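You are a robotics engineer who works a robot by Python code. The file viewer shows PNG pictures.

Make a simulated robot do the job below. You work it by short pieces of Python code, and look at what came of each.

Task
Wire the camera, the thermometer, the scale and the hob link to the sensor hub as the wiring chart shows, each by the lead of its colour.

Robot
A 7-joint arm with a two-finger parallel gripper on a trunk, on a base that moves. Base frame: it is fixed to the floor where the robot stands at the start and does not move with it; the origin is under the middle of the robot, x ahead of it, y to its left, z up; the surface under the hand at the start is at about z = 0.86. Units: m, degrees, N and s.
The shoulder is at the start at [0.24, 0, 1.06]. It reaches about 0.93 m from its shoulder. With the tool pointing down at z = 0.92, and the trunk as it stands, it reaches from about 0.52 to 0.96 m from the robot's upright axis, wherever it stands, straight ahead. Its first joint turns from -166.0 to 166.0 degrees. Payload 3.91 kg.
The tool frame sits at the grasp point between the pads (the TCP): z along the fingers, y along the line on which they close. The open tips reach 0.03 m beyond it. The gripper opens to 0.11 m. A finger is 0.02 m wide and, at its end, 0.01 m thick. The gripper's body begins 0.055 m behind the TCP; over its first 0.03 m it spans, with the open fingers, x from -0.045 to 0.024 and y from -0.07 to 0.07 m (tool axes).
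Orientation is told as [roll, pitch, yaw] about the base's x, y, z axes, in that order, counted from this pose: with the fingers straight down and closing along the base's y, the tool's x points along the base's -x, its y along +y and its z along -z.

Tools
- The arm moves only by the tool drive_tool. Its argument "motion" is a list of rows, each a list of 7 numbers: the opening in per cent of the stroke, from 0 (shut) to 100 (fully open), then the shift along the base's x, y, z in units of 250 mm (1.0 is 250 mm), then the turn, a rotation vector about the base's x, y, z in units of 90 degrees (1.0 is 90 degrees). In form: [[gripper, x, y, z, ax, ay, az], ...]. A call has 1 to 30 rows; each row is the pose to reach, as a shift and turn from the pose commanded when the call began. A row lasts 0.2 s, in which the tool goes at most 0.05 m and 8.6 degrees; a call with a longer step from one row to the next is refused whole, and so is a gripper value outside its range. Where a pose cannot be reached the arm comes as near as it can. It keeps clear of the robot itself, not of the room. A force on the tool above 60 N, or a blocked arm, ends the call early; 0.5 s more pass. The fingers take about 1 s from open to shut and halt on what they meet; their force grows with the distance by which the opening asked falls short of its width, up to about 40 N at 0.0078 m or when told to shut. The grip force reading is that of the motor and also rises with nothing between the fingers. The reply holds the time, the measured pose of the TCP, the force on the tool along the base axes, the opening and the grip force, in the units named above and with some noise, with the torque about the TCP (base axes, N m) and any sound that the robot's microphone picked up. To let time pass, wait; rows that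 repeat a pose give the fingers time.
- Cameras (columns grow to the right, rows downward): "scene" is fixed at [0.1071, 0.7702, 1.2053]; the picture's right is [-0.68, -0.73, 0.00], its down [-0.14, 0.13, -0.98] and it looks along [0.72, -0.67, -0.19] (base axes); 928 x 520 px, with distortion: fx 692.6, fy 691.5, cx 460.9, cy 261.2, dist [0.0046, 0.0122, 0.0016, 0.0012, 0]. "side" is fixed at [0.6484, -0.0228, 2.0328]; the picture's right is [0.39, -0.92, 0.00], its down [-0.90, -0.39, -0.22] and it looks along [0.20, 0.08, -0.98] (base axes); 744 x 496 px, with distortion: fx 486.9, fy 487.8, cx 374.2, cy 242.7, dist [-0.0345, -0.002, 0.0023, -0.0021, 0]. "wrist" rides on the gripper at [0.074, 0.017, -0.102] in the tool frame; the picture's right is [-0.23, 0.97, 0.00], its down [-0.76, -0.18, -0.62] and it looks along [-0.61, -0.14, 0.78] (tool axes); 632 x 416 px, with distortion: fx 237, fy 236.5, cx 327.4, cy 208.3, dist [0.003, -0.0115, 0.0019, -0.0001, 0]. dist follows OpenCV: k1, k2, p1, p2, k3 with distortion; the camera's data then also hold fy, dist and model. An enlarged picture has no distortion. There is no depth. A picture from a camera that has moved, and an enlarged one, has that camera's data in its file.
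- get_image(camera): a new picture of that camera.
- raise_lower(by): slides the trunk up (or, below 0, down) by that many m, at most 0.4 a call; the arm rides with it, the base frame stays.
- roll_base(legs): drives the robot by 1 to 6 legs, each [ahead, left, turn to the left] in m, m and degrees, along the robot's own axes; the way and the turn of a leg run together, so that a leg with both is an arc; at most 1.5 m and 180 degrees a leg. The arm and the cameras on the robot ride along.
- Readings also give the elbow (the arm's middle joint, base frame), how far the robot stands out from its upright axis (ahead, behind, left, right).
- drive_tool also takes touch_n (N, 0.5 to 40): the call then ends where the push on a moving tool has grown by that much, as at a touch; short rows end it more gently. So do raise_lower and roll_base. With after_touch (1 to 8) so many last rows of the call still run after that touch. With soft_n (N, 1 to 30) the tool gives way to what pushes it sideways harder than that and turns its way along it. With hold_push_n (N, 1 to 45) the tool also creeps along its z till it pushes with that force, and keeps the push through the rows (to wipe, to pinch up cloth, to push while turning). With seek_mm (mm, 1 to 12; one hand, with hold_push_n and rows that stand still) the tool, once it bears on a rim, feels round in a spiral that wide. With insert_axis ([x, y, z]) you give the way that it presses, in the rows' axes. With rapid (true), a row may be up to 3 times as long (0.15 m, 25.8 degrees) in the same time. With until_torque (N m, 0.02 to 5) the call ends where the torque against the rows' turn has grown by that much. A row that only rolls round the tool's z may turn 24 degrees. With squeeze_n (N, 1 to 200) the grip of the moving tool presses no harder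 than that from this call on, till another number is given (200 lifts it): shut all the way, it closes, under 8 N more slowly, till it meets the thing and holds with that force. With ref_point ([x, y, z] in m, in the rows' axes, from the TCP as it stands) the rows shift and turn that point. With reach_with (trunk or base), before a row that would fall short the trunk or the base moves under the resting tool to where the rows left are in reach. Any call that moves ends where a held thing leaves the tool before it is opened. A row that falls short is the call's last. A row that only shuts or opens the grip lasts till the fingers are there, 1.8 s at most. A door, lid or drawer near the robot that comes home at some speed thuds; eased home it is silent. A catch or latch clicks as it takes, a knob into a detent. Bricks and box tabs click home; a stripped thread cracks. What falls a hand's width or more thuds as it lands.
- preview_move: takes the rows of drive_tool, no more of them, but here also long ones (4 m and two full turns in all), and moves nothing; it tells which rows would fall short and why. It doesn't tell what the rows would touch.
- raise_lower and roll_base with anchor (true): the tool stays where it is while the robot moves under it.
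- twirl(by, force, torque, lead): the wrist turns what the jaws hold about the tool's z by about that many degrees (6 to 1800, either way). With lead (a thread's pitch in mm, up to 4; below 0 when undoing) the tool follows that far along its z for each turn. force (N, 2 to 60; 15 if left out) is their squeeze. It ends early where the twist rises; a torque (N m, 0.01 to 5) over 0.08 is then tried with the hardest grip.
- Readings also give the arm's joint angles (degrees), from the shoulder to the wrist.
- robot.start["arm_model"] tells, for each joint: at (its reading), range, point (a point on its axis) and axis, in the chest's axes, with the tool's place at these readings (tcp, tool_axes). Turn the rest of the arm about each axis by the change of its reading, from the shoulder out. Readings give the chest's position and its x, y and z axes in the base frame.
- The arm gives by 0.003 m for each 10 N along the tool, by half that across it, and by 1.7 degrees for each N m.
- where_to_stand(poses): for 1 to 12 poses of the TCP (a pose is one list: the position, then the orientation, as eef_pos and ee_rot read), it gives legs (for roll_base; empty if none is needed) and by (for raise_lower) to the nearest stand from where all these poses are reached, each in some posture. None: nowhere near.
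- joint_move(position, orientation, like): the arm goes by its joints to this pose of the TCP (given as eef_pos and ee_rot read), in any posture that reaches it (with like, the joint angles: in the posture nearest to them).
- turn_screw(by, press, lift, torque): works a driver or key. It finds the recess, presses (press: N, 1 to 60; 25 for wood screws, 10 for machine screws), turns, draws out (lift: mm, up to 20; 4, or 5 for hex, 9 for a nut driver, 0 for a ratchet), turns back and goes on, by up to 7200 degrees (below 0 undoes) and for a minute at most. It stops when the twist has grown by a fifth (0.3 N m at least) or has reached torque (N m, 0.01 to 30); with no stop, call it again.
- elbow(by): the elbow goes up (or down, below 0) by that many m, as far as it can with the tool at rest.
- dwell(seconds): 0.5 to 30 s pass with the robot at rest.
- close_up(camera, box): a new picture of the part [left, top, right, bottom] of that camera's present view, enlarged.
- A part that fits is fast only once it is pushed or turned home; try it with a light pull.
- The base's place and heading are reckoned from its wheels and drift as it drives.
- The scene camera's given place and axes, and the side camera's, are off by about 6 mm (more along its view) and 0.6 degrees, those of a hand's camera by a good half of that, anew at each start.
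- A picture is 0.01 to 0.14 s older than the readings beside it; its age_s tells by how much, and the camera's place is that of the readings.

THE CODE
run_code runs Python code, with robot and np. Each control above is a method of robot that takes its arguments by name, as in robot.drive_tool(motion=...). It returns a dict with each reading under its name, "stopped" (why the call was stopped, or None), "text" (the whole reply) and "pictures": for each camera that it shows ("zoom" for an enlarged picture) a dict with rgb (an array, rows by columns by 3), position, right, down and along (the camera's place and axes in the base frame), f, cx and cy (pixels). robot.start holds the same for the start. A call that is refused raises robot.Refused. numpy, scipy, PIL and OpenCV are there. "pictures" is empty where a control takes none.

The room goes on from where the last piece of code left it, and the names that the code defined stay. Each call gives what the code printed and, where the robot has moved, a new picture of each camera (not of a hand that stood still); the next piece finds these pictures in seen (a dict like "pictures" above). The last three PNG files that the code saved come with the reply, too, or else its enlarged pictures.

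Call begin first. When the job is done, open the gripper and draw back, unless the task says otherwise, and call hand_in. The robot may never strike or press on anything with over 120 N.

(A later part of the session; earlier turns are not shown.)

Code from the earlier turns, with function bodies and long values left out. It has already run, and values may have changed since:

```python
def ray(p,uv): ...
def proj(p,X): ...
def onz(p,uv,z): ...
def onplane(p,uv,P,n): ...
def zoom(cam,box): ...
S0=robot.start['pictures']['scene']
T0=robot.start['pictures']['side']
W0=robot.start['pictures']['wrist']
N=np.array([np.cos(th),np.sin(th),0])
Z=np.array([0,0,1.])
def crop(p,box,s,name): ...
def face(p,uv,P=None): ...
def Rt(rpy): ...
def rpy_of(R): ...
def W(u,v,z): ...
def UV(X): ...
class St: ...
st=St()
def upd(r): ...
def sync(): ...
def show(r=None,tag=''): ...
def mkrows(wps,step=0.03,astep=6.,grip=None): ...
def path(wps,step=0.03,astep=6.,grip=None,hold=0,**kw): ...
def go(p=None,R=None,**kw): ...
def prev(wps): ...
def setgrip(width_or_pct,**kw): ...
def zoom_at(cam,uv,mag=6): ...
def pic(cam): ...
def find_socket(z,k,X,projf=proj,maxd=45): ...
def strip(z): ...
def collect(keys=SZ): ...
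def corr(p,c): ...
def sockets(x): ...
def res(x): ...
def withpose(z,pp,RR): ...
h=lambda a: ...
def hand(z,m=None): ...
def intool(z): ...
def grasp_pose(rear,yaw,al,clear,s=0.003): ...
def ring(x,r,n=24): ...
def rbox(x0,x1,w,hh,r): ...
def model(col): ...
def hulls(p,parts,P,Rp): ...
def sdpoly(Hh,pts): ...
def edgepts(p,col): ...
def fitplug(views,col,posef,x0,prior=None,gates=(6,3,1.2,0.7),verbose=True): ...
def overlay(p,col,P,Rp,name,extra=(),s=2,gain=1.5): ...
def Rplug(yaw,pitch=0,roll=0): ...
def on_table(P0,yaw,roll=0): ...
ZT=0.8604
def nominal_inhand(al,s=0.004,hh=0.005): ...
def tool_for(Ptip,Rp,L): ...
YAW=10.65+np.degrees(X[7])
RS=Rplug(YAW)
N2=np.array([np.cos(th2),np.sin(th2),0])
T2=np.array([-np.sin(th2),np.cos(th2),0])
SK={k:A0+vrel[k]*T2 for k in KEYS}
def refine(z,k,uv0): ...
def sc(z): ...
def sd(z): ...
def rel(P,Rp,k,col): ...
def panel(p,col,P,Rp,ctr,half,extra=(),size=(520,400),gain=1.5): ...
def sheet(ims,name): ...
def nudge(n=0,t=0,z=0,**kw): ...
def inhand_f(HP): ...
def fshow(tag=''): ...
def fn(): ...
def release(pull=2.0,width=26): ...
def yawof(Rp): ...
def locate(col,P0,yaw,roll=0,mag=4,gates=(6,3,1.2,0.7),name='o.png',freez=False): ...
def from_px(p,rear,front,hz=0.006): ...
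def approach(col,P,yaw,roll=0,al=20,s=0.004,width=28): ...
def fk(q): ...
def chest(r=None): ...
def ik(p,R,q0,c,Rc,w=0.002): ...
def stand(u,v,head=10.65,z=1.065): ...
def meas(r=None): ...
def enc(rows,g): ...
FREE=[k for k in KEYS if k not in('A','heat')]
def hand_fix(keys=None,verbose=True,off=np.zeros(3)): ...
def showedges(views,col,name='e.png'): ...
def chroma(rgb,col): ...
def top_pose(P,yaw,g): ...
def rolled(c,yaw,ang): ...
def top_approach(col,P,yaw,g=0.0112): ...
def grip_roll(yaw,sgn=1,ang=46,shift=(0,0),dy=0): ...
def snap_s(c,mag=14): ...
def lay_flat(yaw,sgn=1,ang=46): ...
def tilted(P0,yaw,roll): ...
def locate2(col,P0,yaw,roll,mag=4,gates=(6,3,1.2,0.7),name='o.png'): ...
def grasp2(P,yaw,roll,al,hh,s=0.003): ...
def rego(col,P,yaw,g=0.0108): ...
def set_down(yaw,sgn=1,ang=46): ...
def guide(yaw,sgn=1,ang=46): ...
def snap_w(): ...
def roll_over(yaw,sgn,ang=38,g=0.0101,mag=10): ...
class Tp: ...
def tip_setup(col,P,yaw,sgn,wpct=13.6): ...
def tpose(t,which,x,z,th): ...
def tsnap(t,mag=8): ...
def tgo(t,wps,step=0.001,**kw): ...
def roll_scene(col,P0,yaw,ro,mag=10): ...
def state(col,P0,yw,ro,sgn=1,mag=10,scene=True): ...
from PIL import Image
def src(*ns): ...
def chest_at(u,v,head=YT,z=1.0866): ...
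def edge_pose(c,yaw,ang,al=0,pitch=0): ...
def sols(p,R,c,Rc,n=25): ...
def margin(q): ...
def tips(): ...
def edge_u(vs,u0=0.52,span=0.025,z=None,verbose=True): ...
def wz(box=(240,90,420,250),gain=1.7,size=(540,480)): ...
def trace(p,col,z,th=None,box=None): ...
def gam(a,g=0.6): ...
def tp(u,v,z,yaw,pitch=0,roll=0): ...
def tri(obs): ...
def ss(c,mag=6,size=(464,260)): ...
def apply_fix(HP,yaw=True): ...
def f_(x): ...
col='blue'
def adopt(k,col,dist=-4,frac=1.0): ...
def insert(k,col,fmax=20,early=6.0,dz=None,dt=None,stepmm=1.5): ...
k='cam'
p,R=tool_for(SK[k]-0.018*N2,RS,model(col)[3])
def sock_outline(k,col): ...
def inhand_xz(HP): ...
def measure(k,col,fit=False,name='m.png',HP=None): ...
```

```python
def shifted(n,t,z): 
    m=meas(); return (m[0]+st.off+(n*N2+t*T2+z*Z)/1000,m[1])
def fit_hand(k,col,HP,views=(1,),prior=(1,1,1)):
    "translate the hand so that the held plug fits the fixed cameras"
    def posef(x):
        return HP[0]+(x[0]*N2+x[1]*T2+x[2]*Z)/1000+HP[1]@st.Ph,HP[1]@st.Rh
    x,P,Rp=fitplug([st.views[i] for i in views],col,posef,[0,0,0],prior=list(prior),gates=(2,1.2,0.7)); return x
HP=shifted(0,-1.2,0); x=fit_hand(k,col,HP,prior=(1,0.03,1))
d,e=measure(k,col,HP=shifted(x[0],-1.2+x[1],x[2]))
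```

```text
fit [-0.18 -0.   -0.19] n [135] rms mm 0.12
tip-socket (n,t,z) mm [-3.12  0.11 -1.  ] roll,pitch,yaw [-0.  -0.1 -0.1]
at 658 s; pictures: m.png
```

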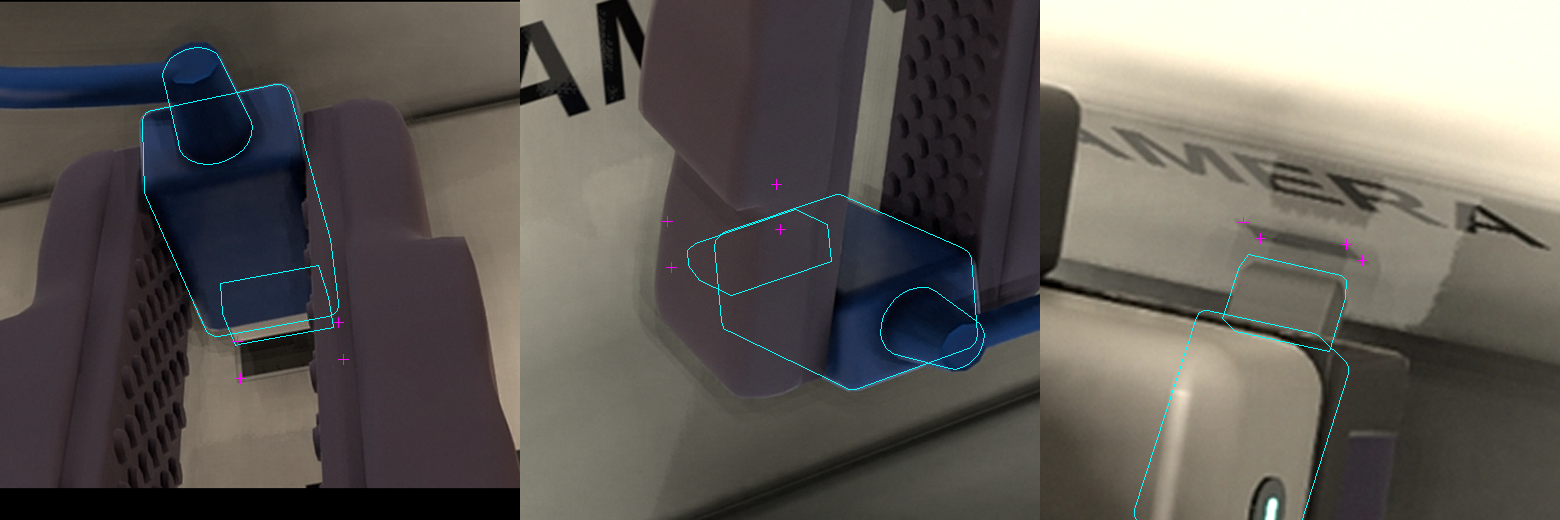

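```python
snap=insert(k,col,dz=1.4,dt=-0.1)
```

```text
cmd 0.0 est 0.0 uvz [907.5 393.2 922.6] F(n,t,z) [ 0.  -0.  -0.2] M [0.0, -0.03, 0.0] w 0.0159  {}
cmd 1.5 est 1.3 uvz [909.4 392.  921.8] F(n,t,z) [-0.6  0.3 -1. ] M [-0.03, 0.07, 0.02] w 0.0159  {}
cmd 3.0 est 2.4 uvz [910.1 391.9 921.8] F(n,t,z) [-2.4  0.1 -0.6] M [0.0, 0.02, 0.02] w 0.0159  {}
cmd 4.5 est 3.3 uvz [911.  392.9 922.4] F(n,t,z) [-4.7 -0.7 -0.2] M [-0.07, 0.08, -0.05] w 0.0159  {}
cmd 6.0 est 4.4 uvz [910.9 392.1 922.1] F(n,t,z) [-6.5 -0.5 -0.6] M [-0.01, 0.2, 0.0] w 0.0159  {}
cmd 7.5 est 5.6 uvz [913.8 392.6 921.6] F(n,t,z) [-7.6 -1.5 -0.6] M [-0.08, 0.22, -0.03] w 0.0159  {}
cmd 9.0 est 6.4 uvz [913.  393.9 923.2] F(n,t,z) [-10.3  -0.8  -0.5] M [-0.08, 0.31, -0.04] w 0.0159  {}
cmd 10.5 est 7.6 uvz [913.5 394.  923.2] F(n,t,z) [-11.7  -2.6  -0.4] M [-0.13, 0.31, -0.08] w 0.0159  {}
cmd 12.0 est 9.8 uvz [916.8 392.  922.5] F(n,t,z) [-8.9 -0.1 -0.9] M [-0.06, 0.25, -0.01] w 0.0159  {'heard': 'snap'}
    ['heard: snap']
cmd 13.5 est 10.9 uvz [917.8 392.2 922.3] F(n,t,z) [-10.3  -0.6  -0.7] M [-0.07, 0.27, -0.03] w 0.0159  {}
cmd 15.0 est 11.4 uvz [917.9 392.3 922.4] F(n,t,z) [-14.4  -1.8  -0.7] M [-0.08, 0.37, -0.03] w 0.0159  {}
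snap True
hand fix [] d uvz mm [0.  0.  1.3] deg [0. 0. 0.] res []
tip-socket (n,t,z) mm [9.43 0.55 0.07] roll,pitch,yaw [-0.2  0.8  0.2]
at 669 s; pictures: scene, wrist, side, m.png
```

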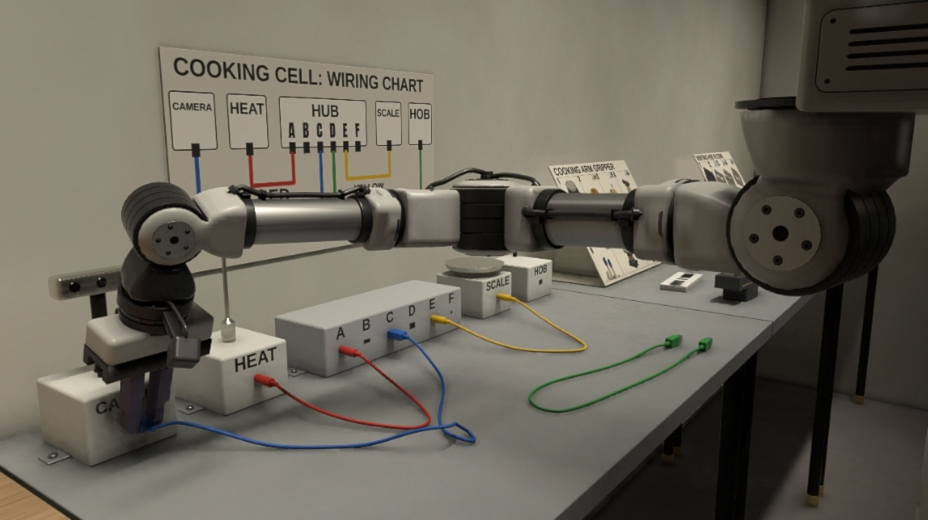

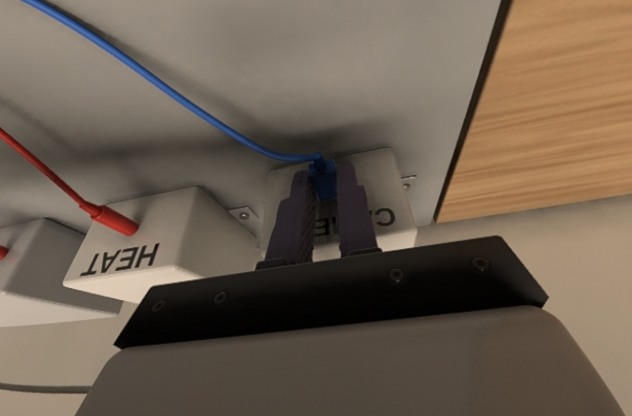

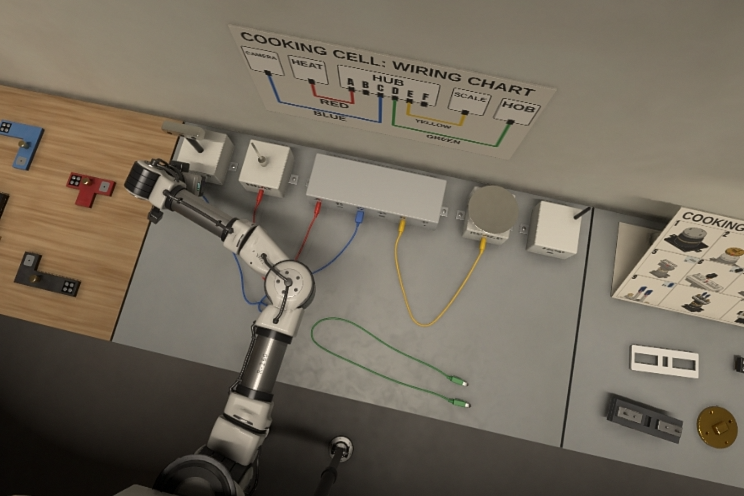

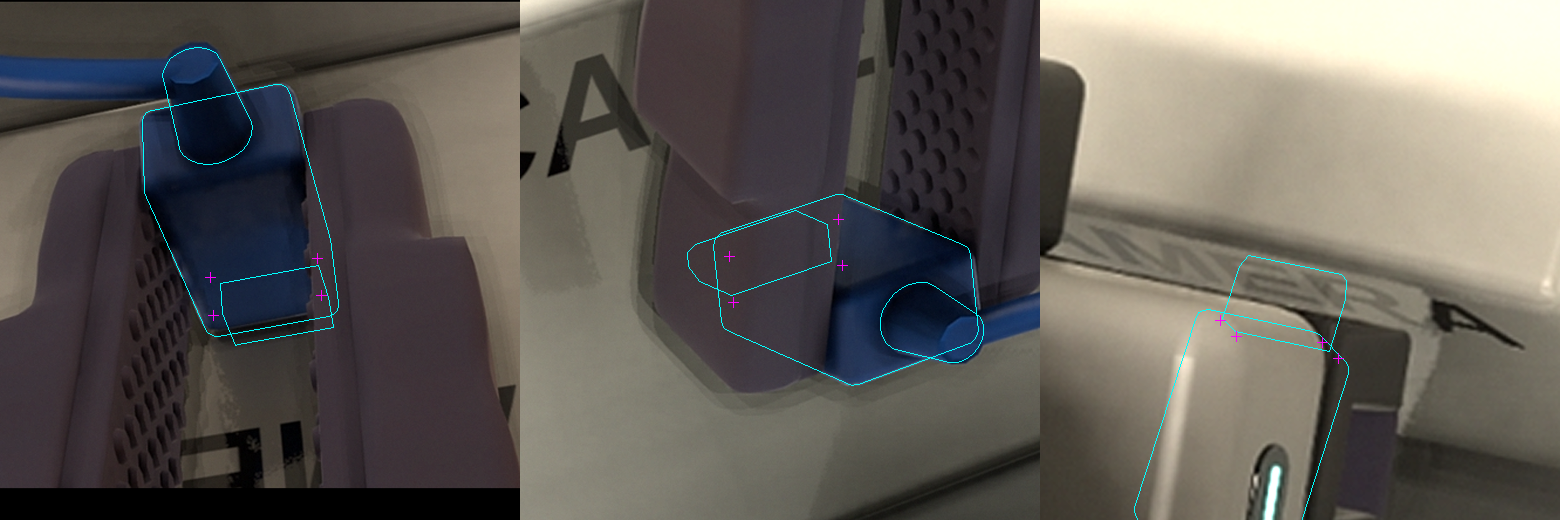

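```python
release(pull=1.2,width=24)
r=go(st.p+0.035*Z-0.016*N2,step=0.008,hold=1); FREE.remove('cam'); show()
r=path([tp(0.84,0.36,0.98,YAW,-20),tp(0.78,0.2,1.0,YAW,-15)],step=0.025,hold=1)
sheet([ss(SK['cam']-0.015*N2,8,(696,390)),ss(W(0.62,-0.3,ZT),8,(696,390))],'o.png')
zs2=sd(zoom_at('side',proj(sd(T0),W(0.66,-0.2,ZT)),3)); Image.fromarray(zs2['rgb']).save('s.png')
```

```text
ease uvz [917.7 392.4 922.2] F(n,t,z) [-7.5 -0.5 -1.4] M [-0.05, 0.2, -0.03] w 0.0159  {}
ease uvz [917.7 392.3 922.1] F(n,t,z) [-5.5  0.7 -1.2] M [-0.02, 0.18, 0.0] w 0.0159  {}
ease uvz [917.6 392.3 922.1] F(n,t,z) [-2.   1.4 -2.7] M [0.0, 0.13, 0.04] w 0.0159  {}
ease uvz [917.6 392.3 922.1] F(n,t,z) [-1.1  0.4 -2.8] M [-0.04, 0.11, 0.02] w 0.0159  {}
ease uvz [917.6 392.3 922.1] F(n,t,z) [-0.6  0.4 -2.8] M [-0.02, 0.1, 0.0] w 0.0159  {}
ease uvz [917.5 392.2 922. ] F(n,t,z) [ 1.7  1.7 -2.7] M [0.05, 0.05, 0.0] w 0.0159  {}
rest uvz [917.5 392.2 922. ] F(n,t,z) [ 2.1  1.8 -2.9] M [0.01, 0.06, 0.01] w 0.0159  {}
open uvz [917.1 391.4 921.2] F(n,t,z) [ 0.3 -0.6  0.1] M [0.03, -0.02, -0.05] w 0.0267  {}
 t 677.5 uvz [0.9002 0.3919 0.9569] rot [-0.1, -19.9, 11.6] F(uvz) [ 0.4 -0.7 -0.6] M [-0.02, 0.0, 0.01] w 0.0267 gf 0.1 q [12.7, 90.1, -84.8, 88.9, 70.6, -90.3, 75.1]
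at 680 s; pictures: scene, wrist, side, o.png, s.png
```

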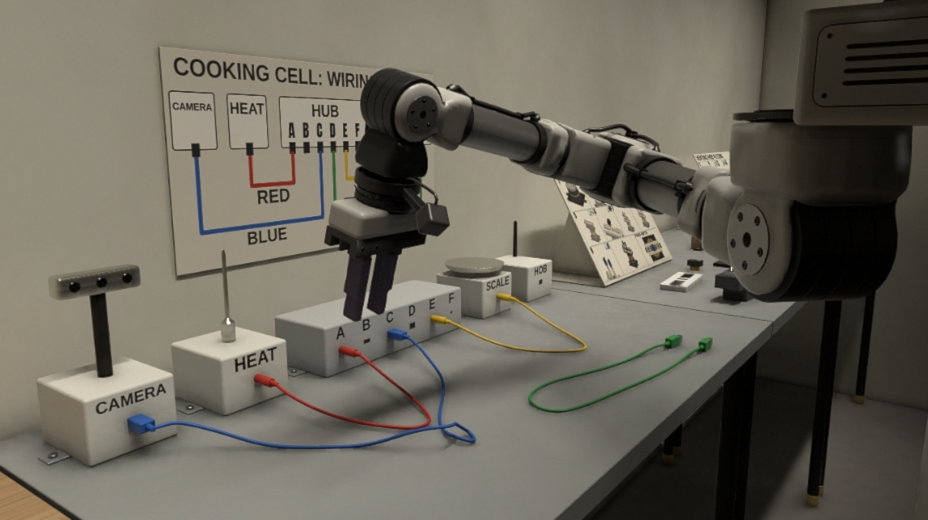

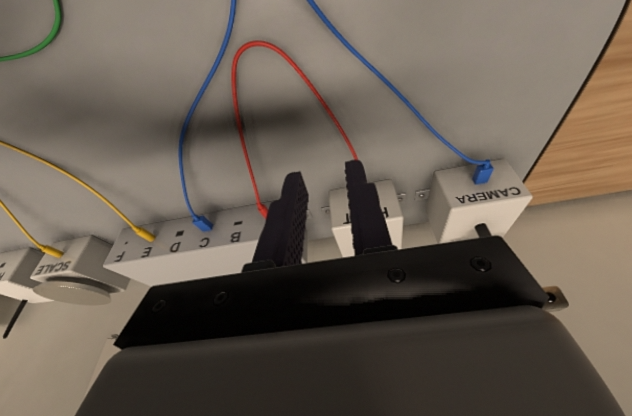

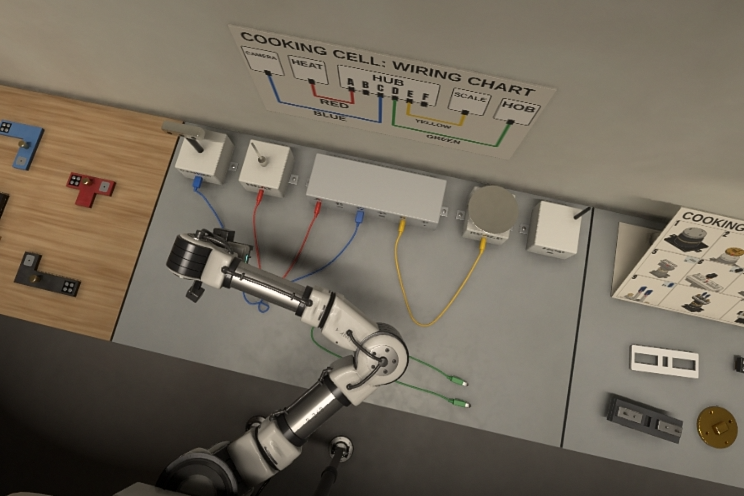

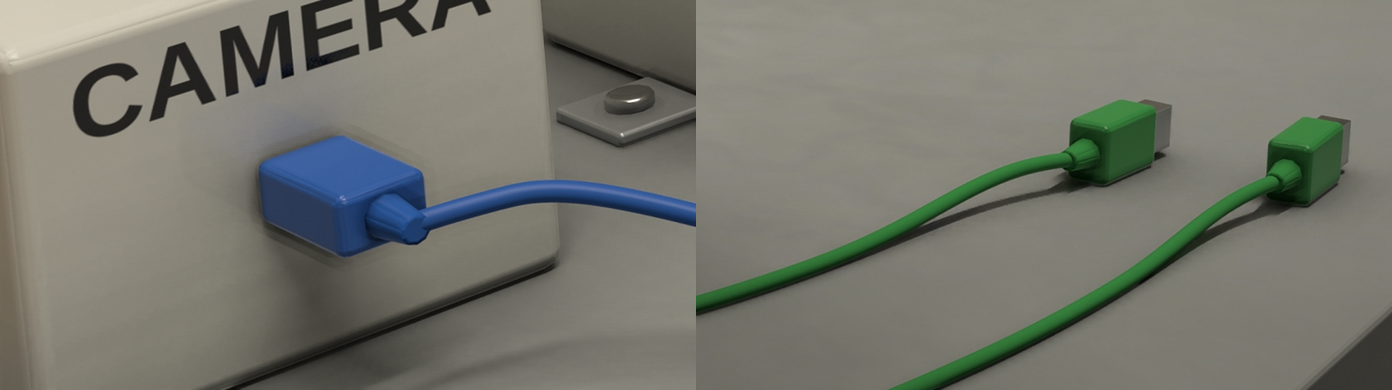

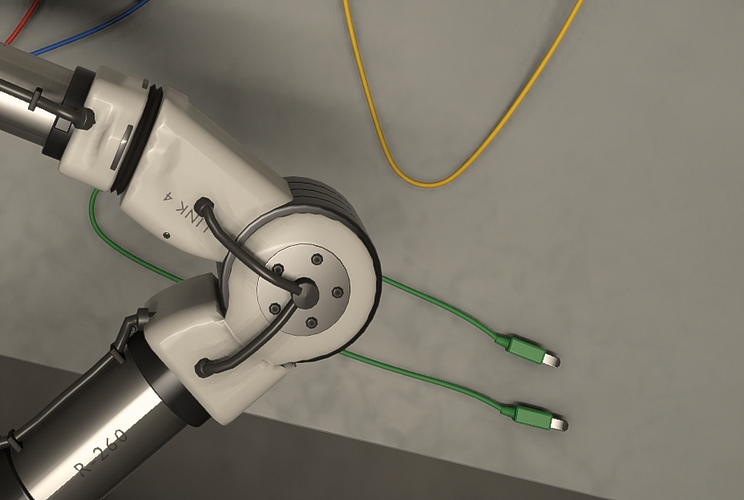

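```python
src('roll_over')
r=path([tp(0.72,0.05,1.0,YAW,-10)],step=0.025,hold=1)
r=upd(robot.roll_base(legs=[[0.0,-0.30,0]])); sync(); show(); print(r['robot x, y, heading'],r['trunk travel left (down, up)'],'elbow',UV(r['elbow']),UV(list(r['robot x, y, heading'][:2])+[0]))
r=path([tp(0.88,-0.13,0.945,YAW,-20)],step=0.02,grip=4,hold=3); show()
zw=pic('wrist'); print({k_:np.round(proj(hand(zw),SK[k_])) for k_ in FREE})
HP=hand_fix()
Image.fromarray(zw['rgb']).resize((1264,832),Image.LANCZOS).save('o.png')
```

```text
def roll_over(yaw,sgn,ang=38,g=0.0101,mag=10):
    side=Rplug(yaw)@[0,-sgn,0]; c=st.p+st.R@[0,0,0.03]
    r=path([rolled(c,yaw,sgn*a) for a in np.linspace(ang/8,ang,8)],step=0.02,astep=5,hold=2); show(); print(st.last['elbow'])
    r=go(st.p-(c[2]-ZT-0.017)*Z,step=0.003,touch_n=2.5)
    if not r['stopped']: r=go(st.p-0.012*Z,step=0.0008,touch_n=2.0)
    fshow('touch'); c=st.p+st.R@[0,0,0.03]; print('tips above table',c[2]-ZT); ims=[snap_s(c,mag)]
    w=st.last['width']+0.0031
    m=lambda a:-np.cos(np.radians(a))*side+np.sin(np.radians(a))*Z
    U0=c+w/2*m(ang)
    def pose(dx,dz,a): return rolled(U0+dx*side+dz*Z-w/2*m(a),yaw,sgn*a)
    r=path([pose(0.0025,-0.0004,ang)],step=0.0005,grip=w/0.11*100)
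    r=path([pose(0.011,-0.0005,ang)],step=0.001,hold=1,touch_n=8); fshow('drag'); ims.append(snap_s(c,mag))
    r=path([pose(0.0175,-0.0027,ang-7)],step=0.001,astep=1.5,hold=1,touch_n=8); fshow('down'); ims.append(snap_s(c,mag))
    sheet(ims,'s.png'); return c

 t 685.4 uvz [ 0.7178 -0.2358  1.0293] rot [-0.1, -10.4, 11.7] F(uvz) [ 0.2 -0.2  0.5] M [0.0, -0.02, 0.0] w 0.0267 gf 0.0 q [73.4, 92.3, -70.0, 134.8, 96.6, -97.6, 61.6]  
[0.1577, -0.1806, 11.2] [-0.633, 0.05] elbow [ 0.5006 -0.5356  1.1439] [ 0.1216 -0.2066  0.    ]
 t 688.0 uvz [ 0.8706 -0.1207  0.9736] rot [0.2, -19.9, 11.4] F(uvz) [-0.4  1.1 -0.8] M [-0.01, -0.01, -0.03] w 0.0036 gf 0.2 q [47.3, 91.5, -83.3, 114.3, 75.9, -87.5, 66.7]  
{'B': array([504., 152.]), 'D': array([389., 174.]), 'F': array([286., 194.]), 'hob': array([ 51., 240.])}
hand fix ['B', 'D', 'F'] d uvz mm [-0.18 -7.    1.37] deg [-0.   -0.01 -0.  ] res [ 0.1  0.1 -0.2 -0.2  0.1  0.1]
at 688 s; pictures: scene, wrist, side, o.png
```

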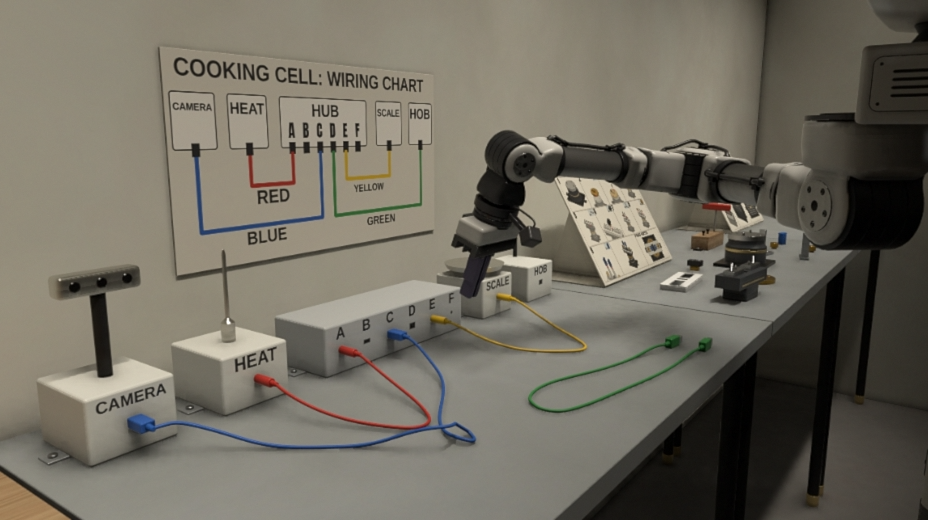

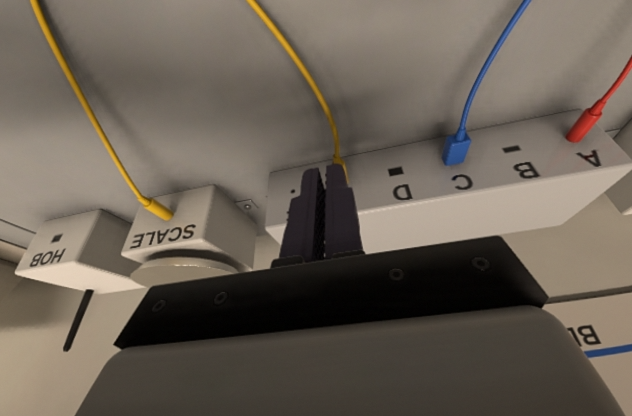

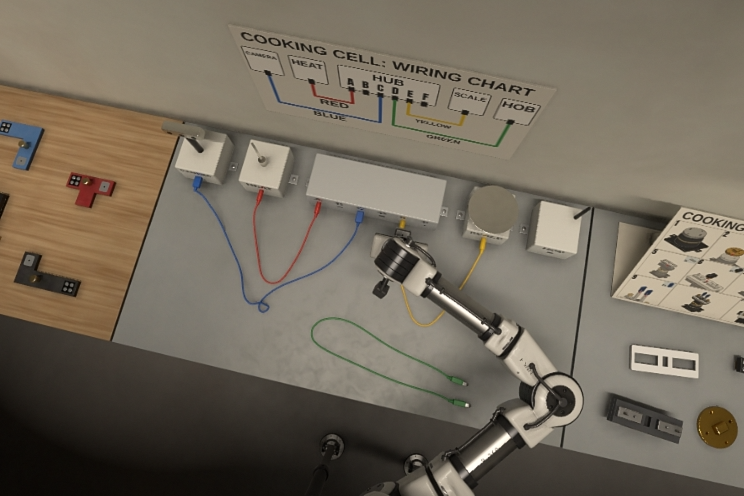

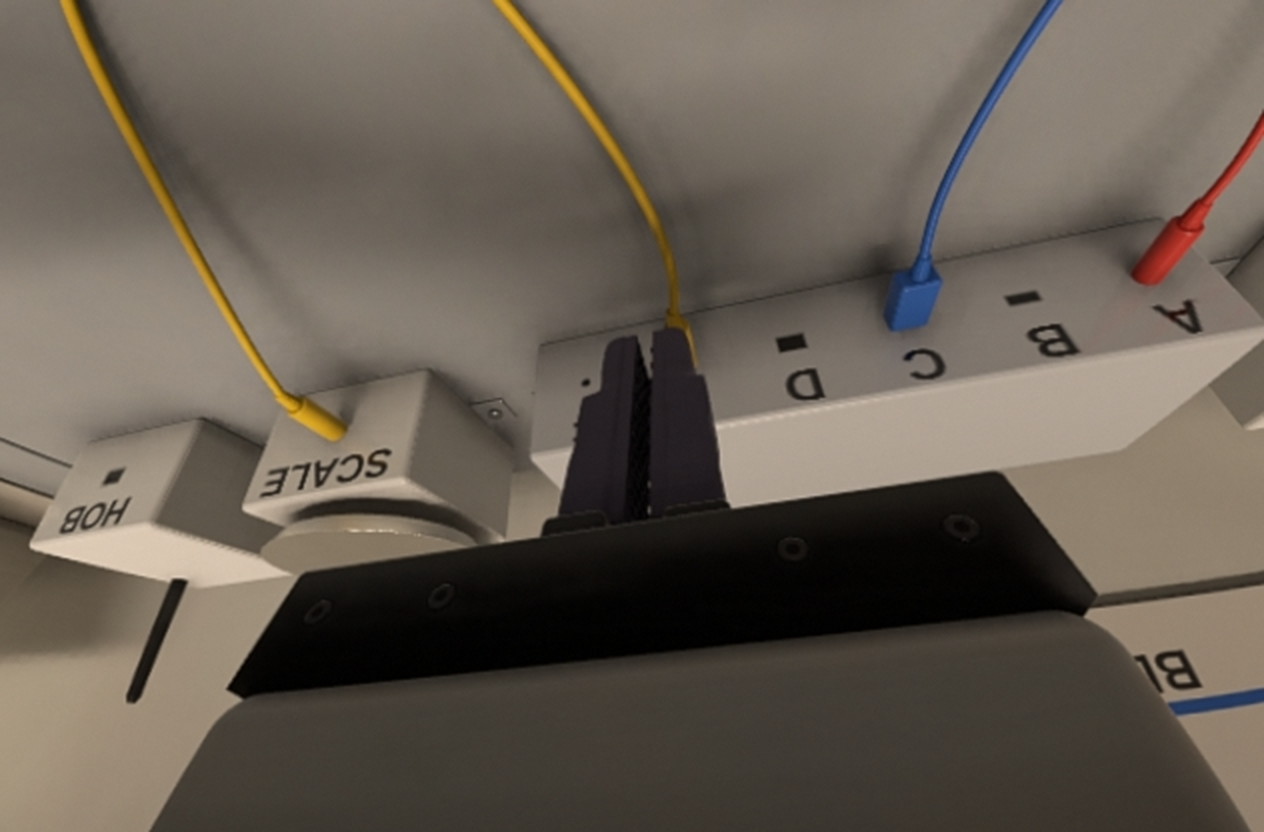

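```python
apply_fix(HP); HP=hand_fix(); apply_fix(HP)
col='green'
Pg1,yg1=from_px(zs2,(510,345),(545,357),hz=0.012); Pg2,yg2=from_px(zs2,(517,413),(551,422),hz=0.012); print(UV(Pg1),yg1,UV(Pg2),yg2)
c1=np.array([Pg1[0],Pg1[1],ZT+0.04])
seq=[tp(0.75,-0.2,0.97,YAW,-10),rolled(c1+0.03*Z,-40,0),rolled(c1,yg1,0),rolled(c1-0.03*Z,yg1,0),rolled(c1-0.03*Z+0.03*N,-40,0),rolled(c1-0.03*Z+0.03*N,20,0),rolled(c1-0.03*Z+0.03*N,20,38),rolled(c1-0.03*Z+0.03*N,20,-38)]
prev(seq)
c,Rc=chest(); q=np.array(st.last['joint angles'])
for p,R in seq:
    pr=st.CR.T@(p-st.Ct); q,e=ik(pr,st.CR.T@R,q,c,Rc); pj=fk(q)[2]@Rc.T+c; print('  ',np.round(q),round(e,1),'elbow',np.round(UV(pj[3]),2))
```

```text
fix: shift uv mm [-0.2 -7.   0. ] yaw -0.0 dz 1.37
hand fix ['B', 'D', 'F'] d uvz mm [ 0.06 -0.08  1.35] deg [ 0.01 -0.01  0.03] res [ 0.1  0.2 -0.1 -0.3  0.1  0.2]
fix: shift uv mm [ 0.1 -0.1  0. ] yaw 0.03 dz 1.35
[ 0.6134 -0.3181  0.8724] -85.20433058486083 [ 0.5654 -0.3326  0.8724] -81.02249990884872
would fall short: row 8 (row 8: joint 4 at its end (1 is at the shoulder); short by 0.009 m and 16.0 degrees; the last pose is in reach with the trunk moved by -0.15 m; with reach_with the robot looks for a place from which the rows are in reach)
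   [ 63.  92. -76. 132.  92. -96.  68.] 0.0 elbow [ 0.56 -0.51  1.14]
   [ 95.  89. -79. 146.  99. -97. 102.] 0.0 elbow [ 0.37 -0.57  1.12]
   [ 96.  88. -85. 147.  93. -94. 147.] 0.0 elbow [ 0.36 -0.57  1.11]
   [ 96.  87. -91. 147.  87. -92. 146.] 0.0 elbow [ 0.36 -0.56  1.09]
   [ 91.  88. -91. 142.  88. -91. 101.] 0.0 elbow [ 0.39 -0.56  1.1 ]
   [ 91.  89. -92. 142.  88. -90.  41.] 0.0 elbow [ 0.39 -0.56  1.11]
   [102.  70. -90. 124. 111. -92.  15.] 0.0 elbow [ 0.33 -0.54  0.99]
   [  64.   94. -105.  147.   70. -115.   73.] 2.1 elbow [ 0.55 -0.51  1.13]
at 688 s; pictures: scene, wrist, side, 1096_zoom.png, 1097_zoom.png, 1098_zoom.png
```

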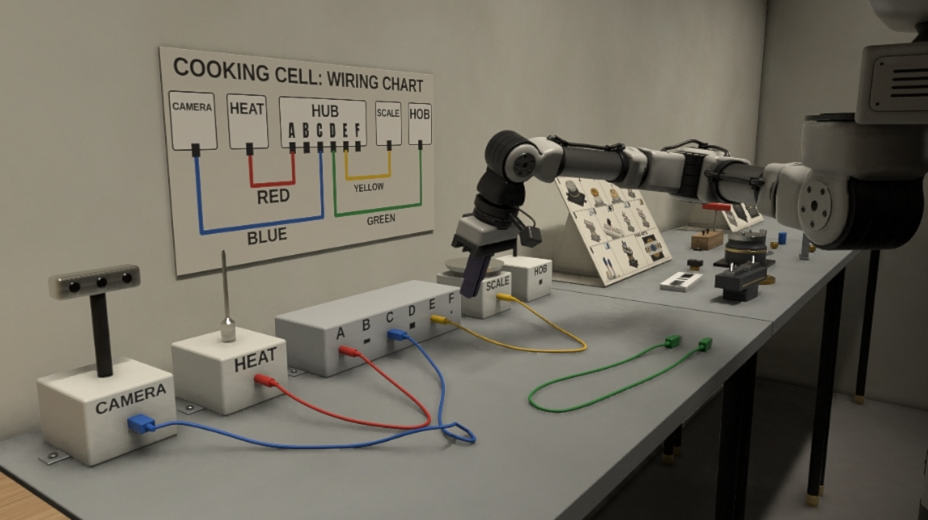

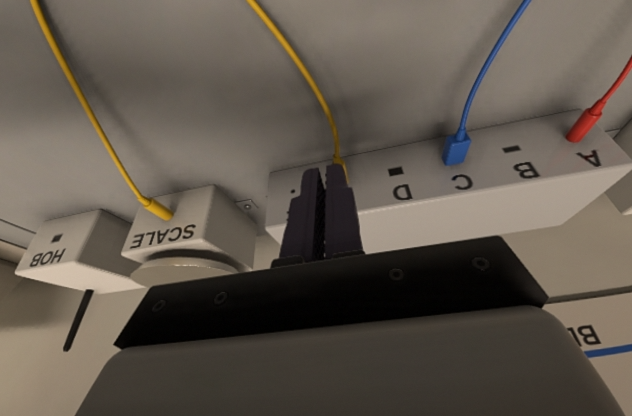

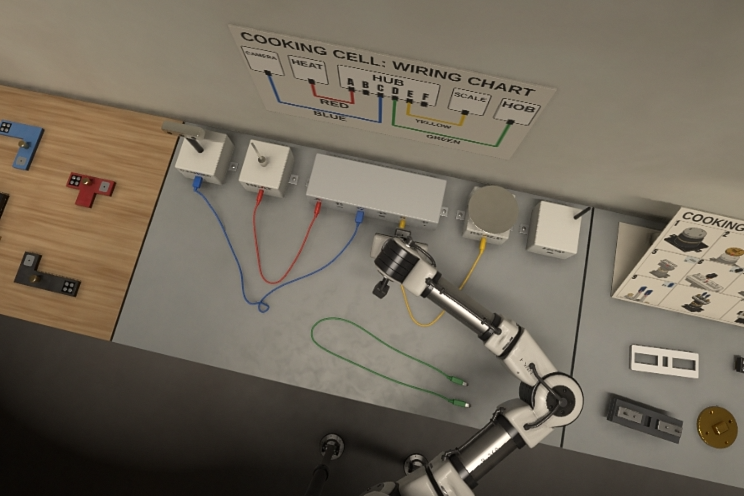

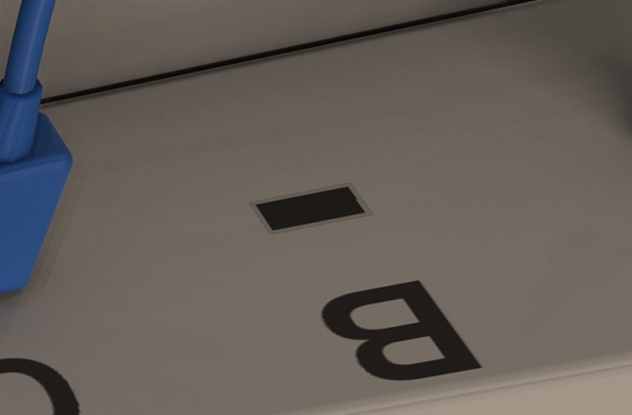

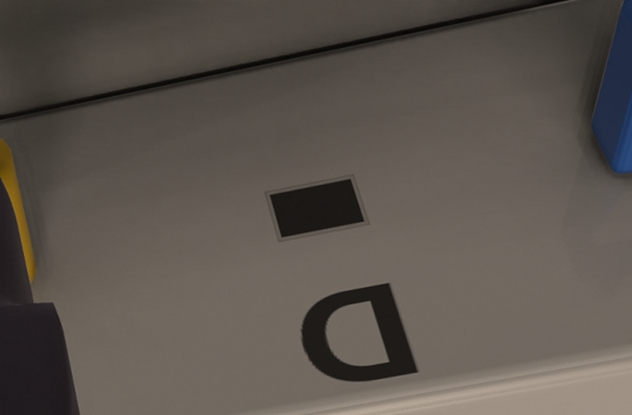

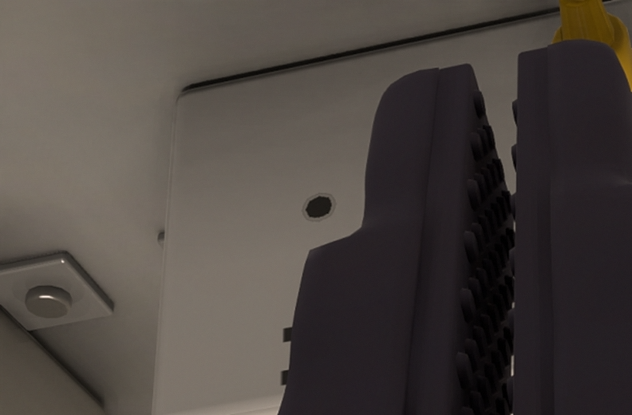

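```python
r=upd(robot.roll_base(legs=[[-0.12,-0.02,0]])); sync()
r=path([tp(0.88,-0.13,0.945,YAW,-20)],step=0.02,hold=3); show()
HP=hand_fix(); apply_fix(HP); HP=hand_fix(); apply_fix(HP)
r=path([tp(0.75,-0.2,0.97,YAW,-10),rolled(c1+0.03*Z,-40,0),rolled(c1+0.014*Rplug(yg1)[:,0],yg1,0)],step=0.03,astep=8,grip=24,hold=2); show()
P,yaw=locate('green',Pg1,yg1,90,mag=4,gates=(8,5,3,1.2,0.7)); print(UV(P),yaw)
```

```text
t 691.4 uvz [ 0.8709 -0.1123  0.9738] rot [0.1, -19.9, 11.6] F(uvz) [-0.   0.4  0.1] M [-0.04, 0.01, -0.02] w 0.0036 gf 0.1 q [33.3, 91.9, -84.4, 87.4, 75.6, -83.8, 54.2]  
hand fix ['B', 'D', 'F'] d uvz mm [-1.62 -2.25  0.69] deg [ 0.11  0.03 -0.11] res [ 0.1  0.2 -0.  -0.2 -0.1  0. ]
fix: shift uv mm [-1.6 -2.2  0. ] yaw -0.11 dz 0.69
hand fix ['B', 'D', 'F'] d uvz mm [-0.07  0.08  0.74] deg [ 0.08  0.01 -0.02] res [ 0.1  0.2 -0.1 -0.2  0.1  0.1]
fix: shift uv mm [-0.1  0.1  0. ] yaw -0.02 dz 0.74
 t 695.7 uvz [ 0.616  -0.3193  0.9303] rot [-0.3, 0.3, -84.5] F(uvz) [-0.4 -0.3 -0.2] M [0.02, -0.02, 0.03] w 0.0262 gf 0.0 q [78.3, 85.5, -85.8, 126.8, 89.3, -96.0, 144.1]  
fit [ 1.43  1.29 -4.33] n [410] rms mm 0.3
[ 0.615  -0.3171  0.8684] -89.53471017338693
at 696 s; pictures: scene, wrist, side, o.png
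```

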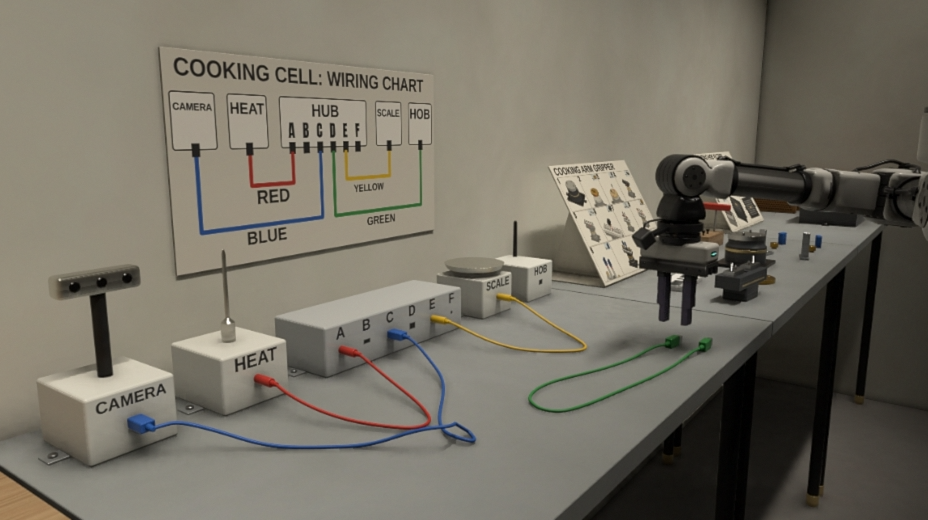

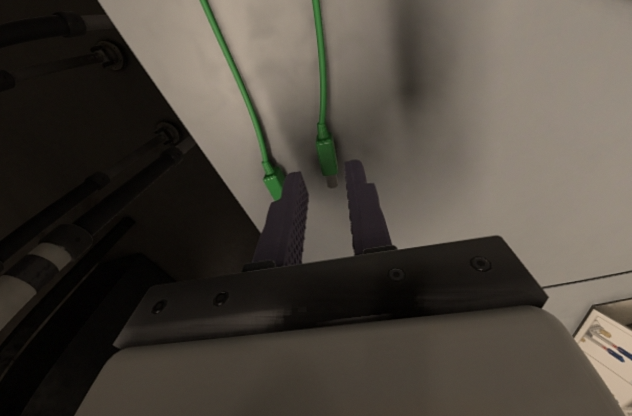

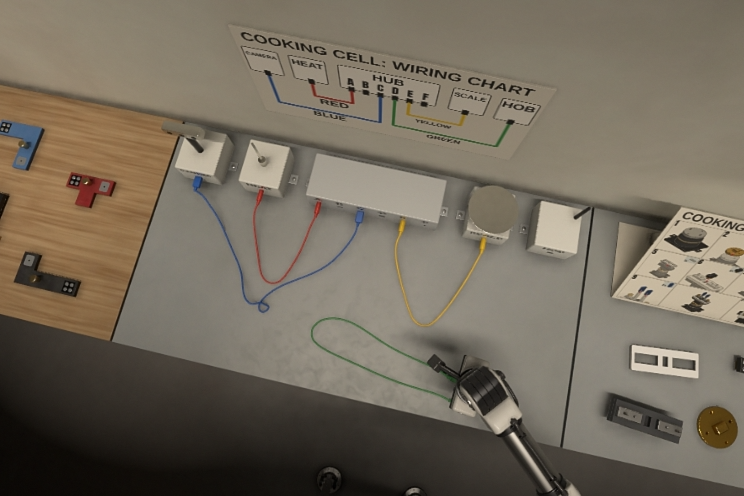

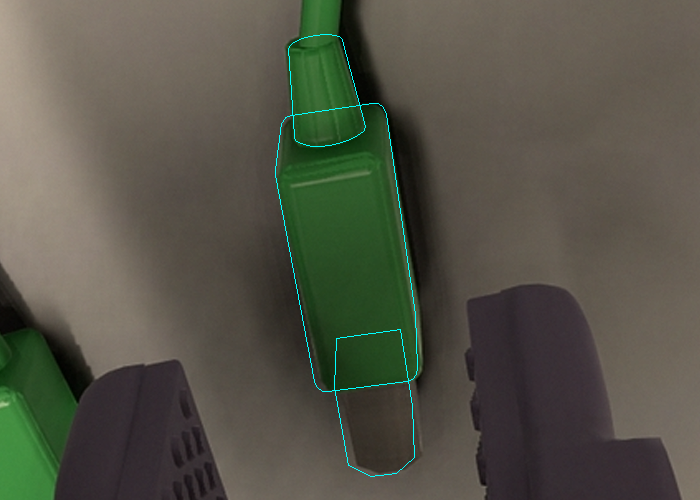

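```python
P,yaw=top_approach('green',P,yaw,g=0.0101)
r=setgrip(0,squeeze_n=14); r=upd(robot.dwell(seconds=0.5)); show()
def about_boot(J,yw_,h): return rolled(np.array([J[0],J[1],ZT+h])+0.0235*Rplug(yw_)[:,0],yw_,0)
J=tips()-0.0235*Rplug(yaw)[:,0]
r=go(st.p+0.002*Z,step=0.002)
r=path([about_boot(J+0.025*N*s,yaw+110*s,0.0121) for s in np.linspace(0.1,1,10)],step=0.01,astep=6,hold=2); show()
J=J+0.025*N; yaw=yaw+110
sheet([ss(J,7,(696,390)),wz((170,20,470,250),size=(510,390))],'o.png')
```

```text
t 696.5 uvz [ 0.6163 -0.3154  0.9188] rot [-0.1, -0.1, -88.5] F(uvz) [0.7 0.8 0.3] M [-0.02, -0.01, -0.03] w 0.0283 gf 0.0 q [78.1, 84.9, -87.1, 127.1, 87.7, -95.5, 148.6]  
fit [-0.1   3.08  0.42] n [379] rms mm 0.25
 uvz [ 617.2 -315.4  899.2] F(n,t,z) [-0.2  0.3 -0.1] M [-0.01, -0.02, 0.0] w 0.0283  {}
fit [ 0.   -1.9   1.51] n [305] rms mm 0.17
tips-rear mm [13.9 -0.2  0.8] yaw diff 0.9
 t 700.6 uvz [ 0.6173 -0.3153  0.8992] rot [-0.1, -0.1, -88.0] F(uvz) [0.2 0.6 0.2] M [-0.02, 0.0, 0.02] w 0.011 gf 15.6 q [78.1, 83.3, -89.7, 126.8, 84.8, -94.3, 147.9]  
 t 705.8 uvz [ 0.6684 -0.2865  0.9012] rot [0.1, 0.3, 23.4] F(uvz) [-0.   0.3  0.3] M [-0.01, 0.0, 0.0] w 0.011 gf 15.5 q [68.2, 85.9, -90.7, 118.0, 86.3, -91.5, 37.7]
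at 706 s; pictures: scene, wrist, side, s.png, o.png
```

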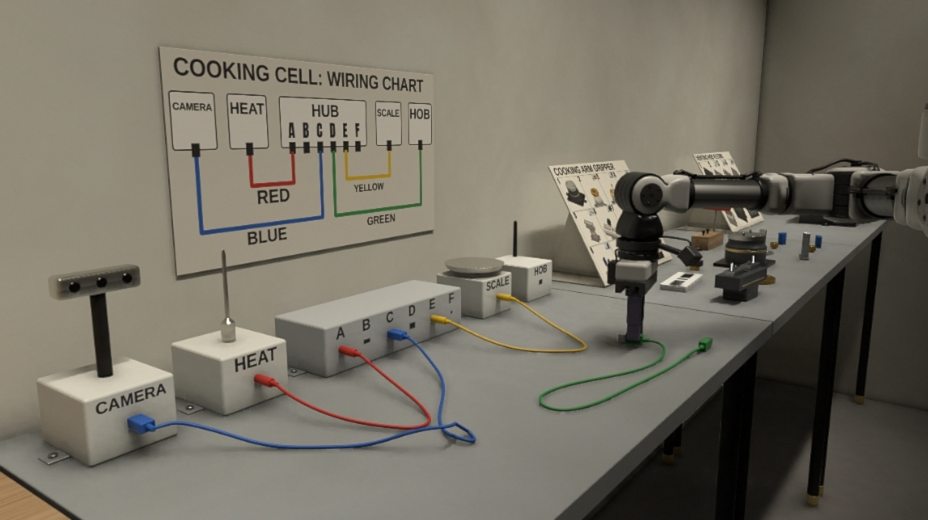

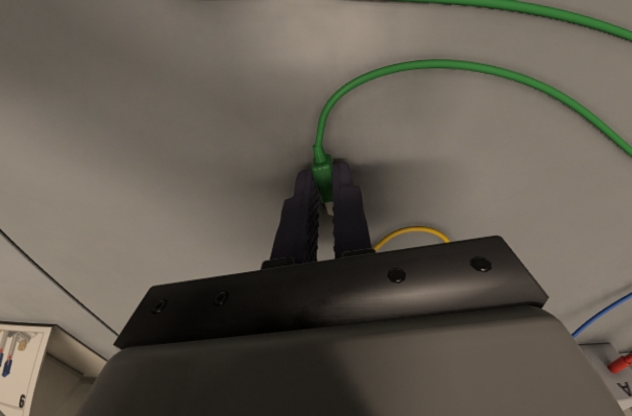

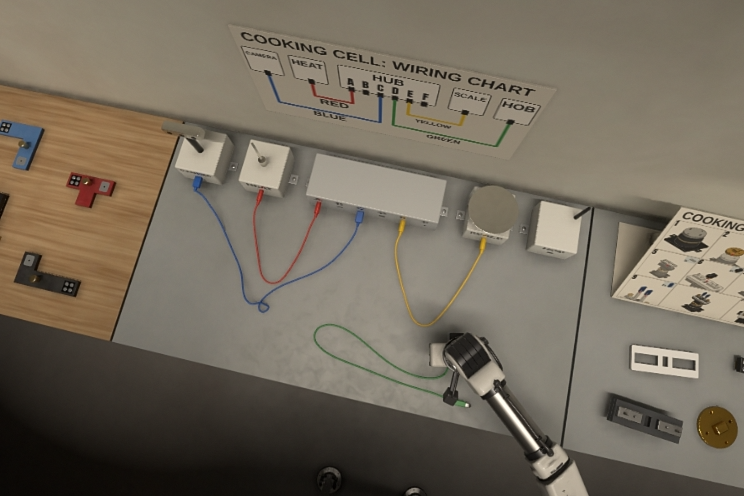

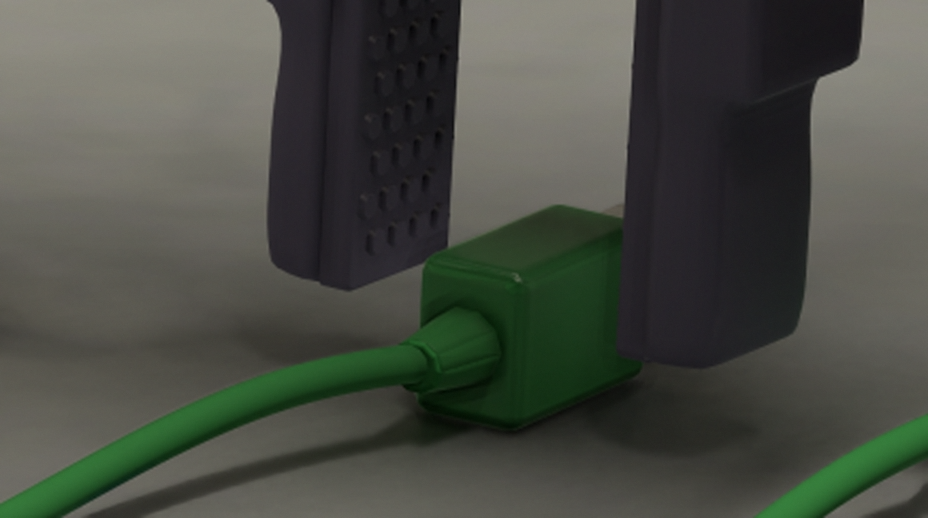

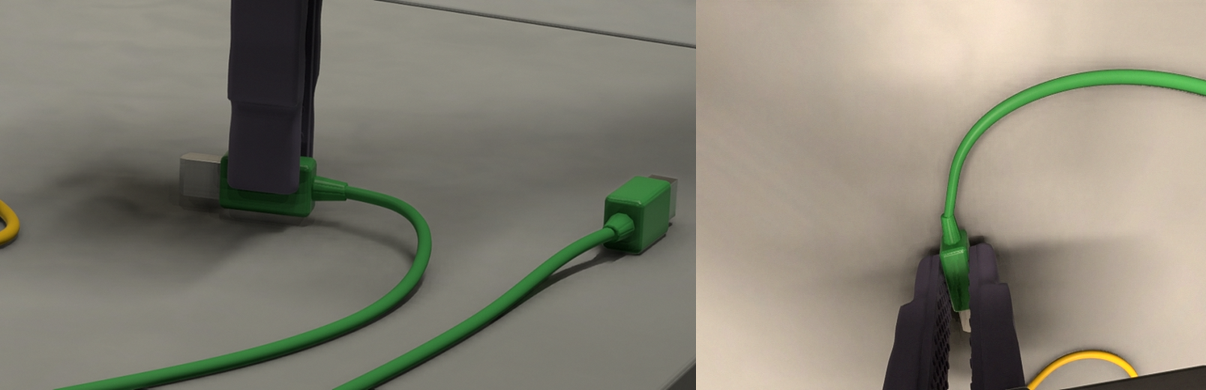

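```python
r=go(st.p+0.012*Z,step=0.003)
c=roll_over(yaw,+1,mag=9)
```

```text
t 709.0 uvz [ 0.6729 -0.3049  0.907 ] rot [38.0, 0.2, 23.4] F(uvz) [ 0.1  0.4 -0.5] M [-0.01, 0.0, 0.01] w 0.011 gf 15.1 q [76.2, 71.5, -83.2, 102.8, 110.4, -91.1, 15.9]  
[0.4581, -0.4712, 1.0134]
!! stopped: stopped in row 11: the force on the tool changed by as much as was asked; the commanded pose now lies on the row's line, as far along as the tool got
touch uvz [ 672.  -304.1  894.7] F(n,t,z) [0.3 0.5 0.5] M [-0.03, -0.02, -0.01] w 0.011 STOP {}
tips above table 0.010659821416733495
drag uvz [ 676.3 -313.8  894.4] F(n,t,z) [-0.8  3.   2. ] M [0.11, 0.08, -0.01] w 0.0142  {}
down uvz [ 676.8 -319.3  896.9] F(n,t,z) [0.  1.3 4.6] M [0.12, 0.08, -0.04] w 0.0151  {}
at 718 s; pictures: scene, wrist, side, s.png
```

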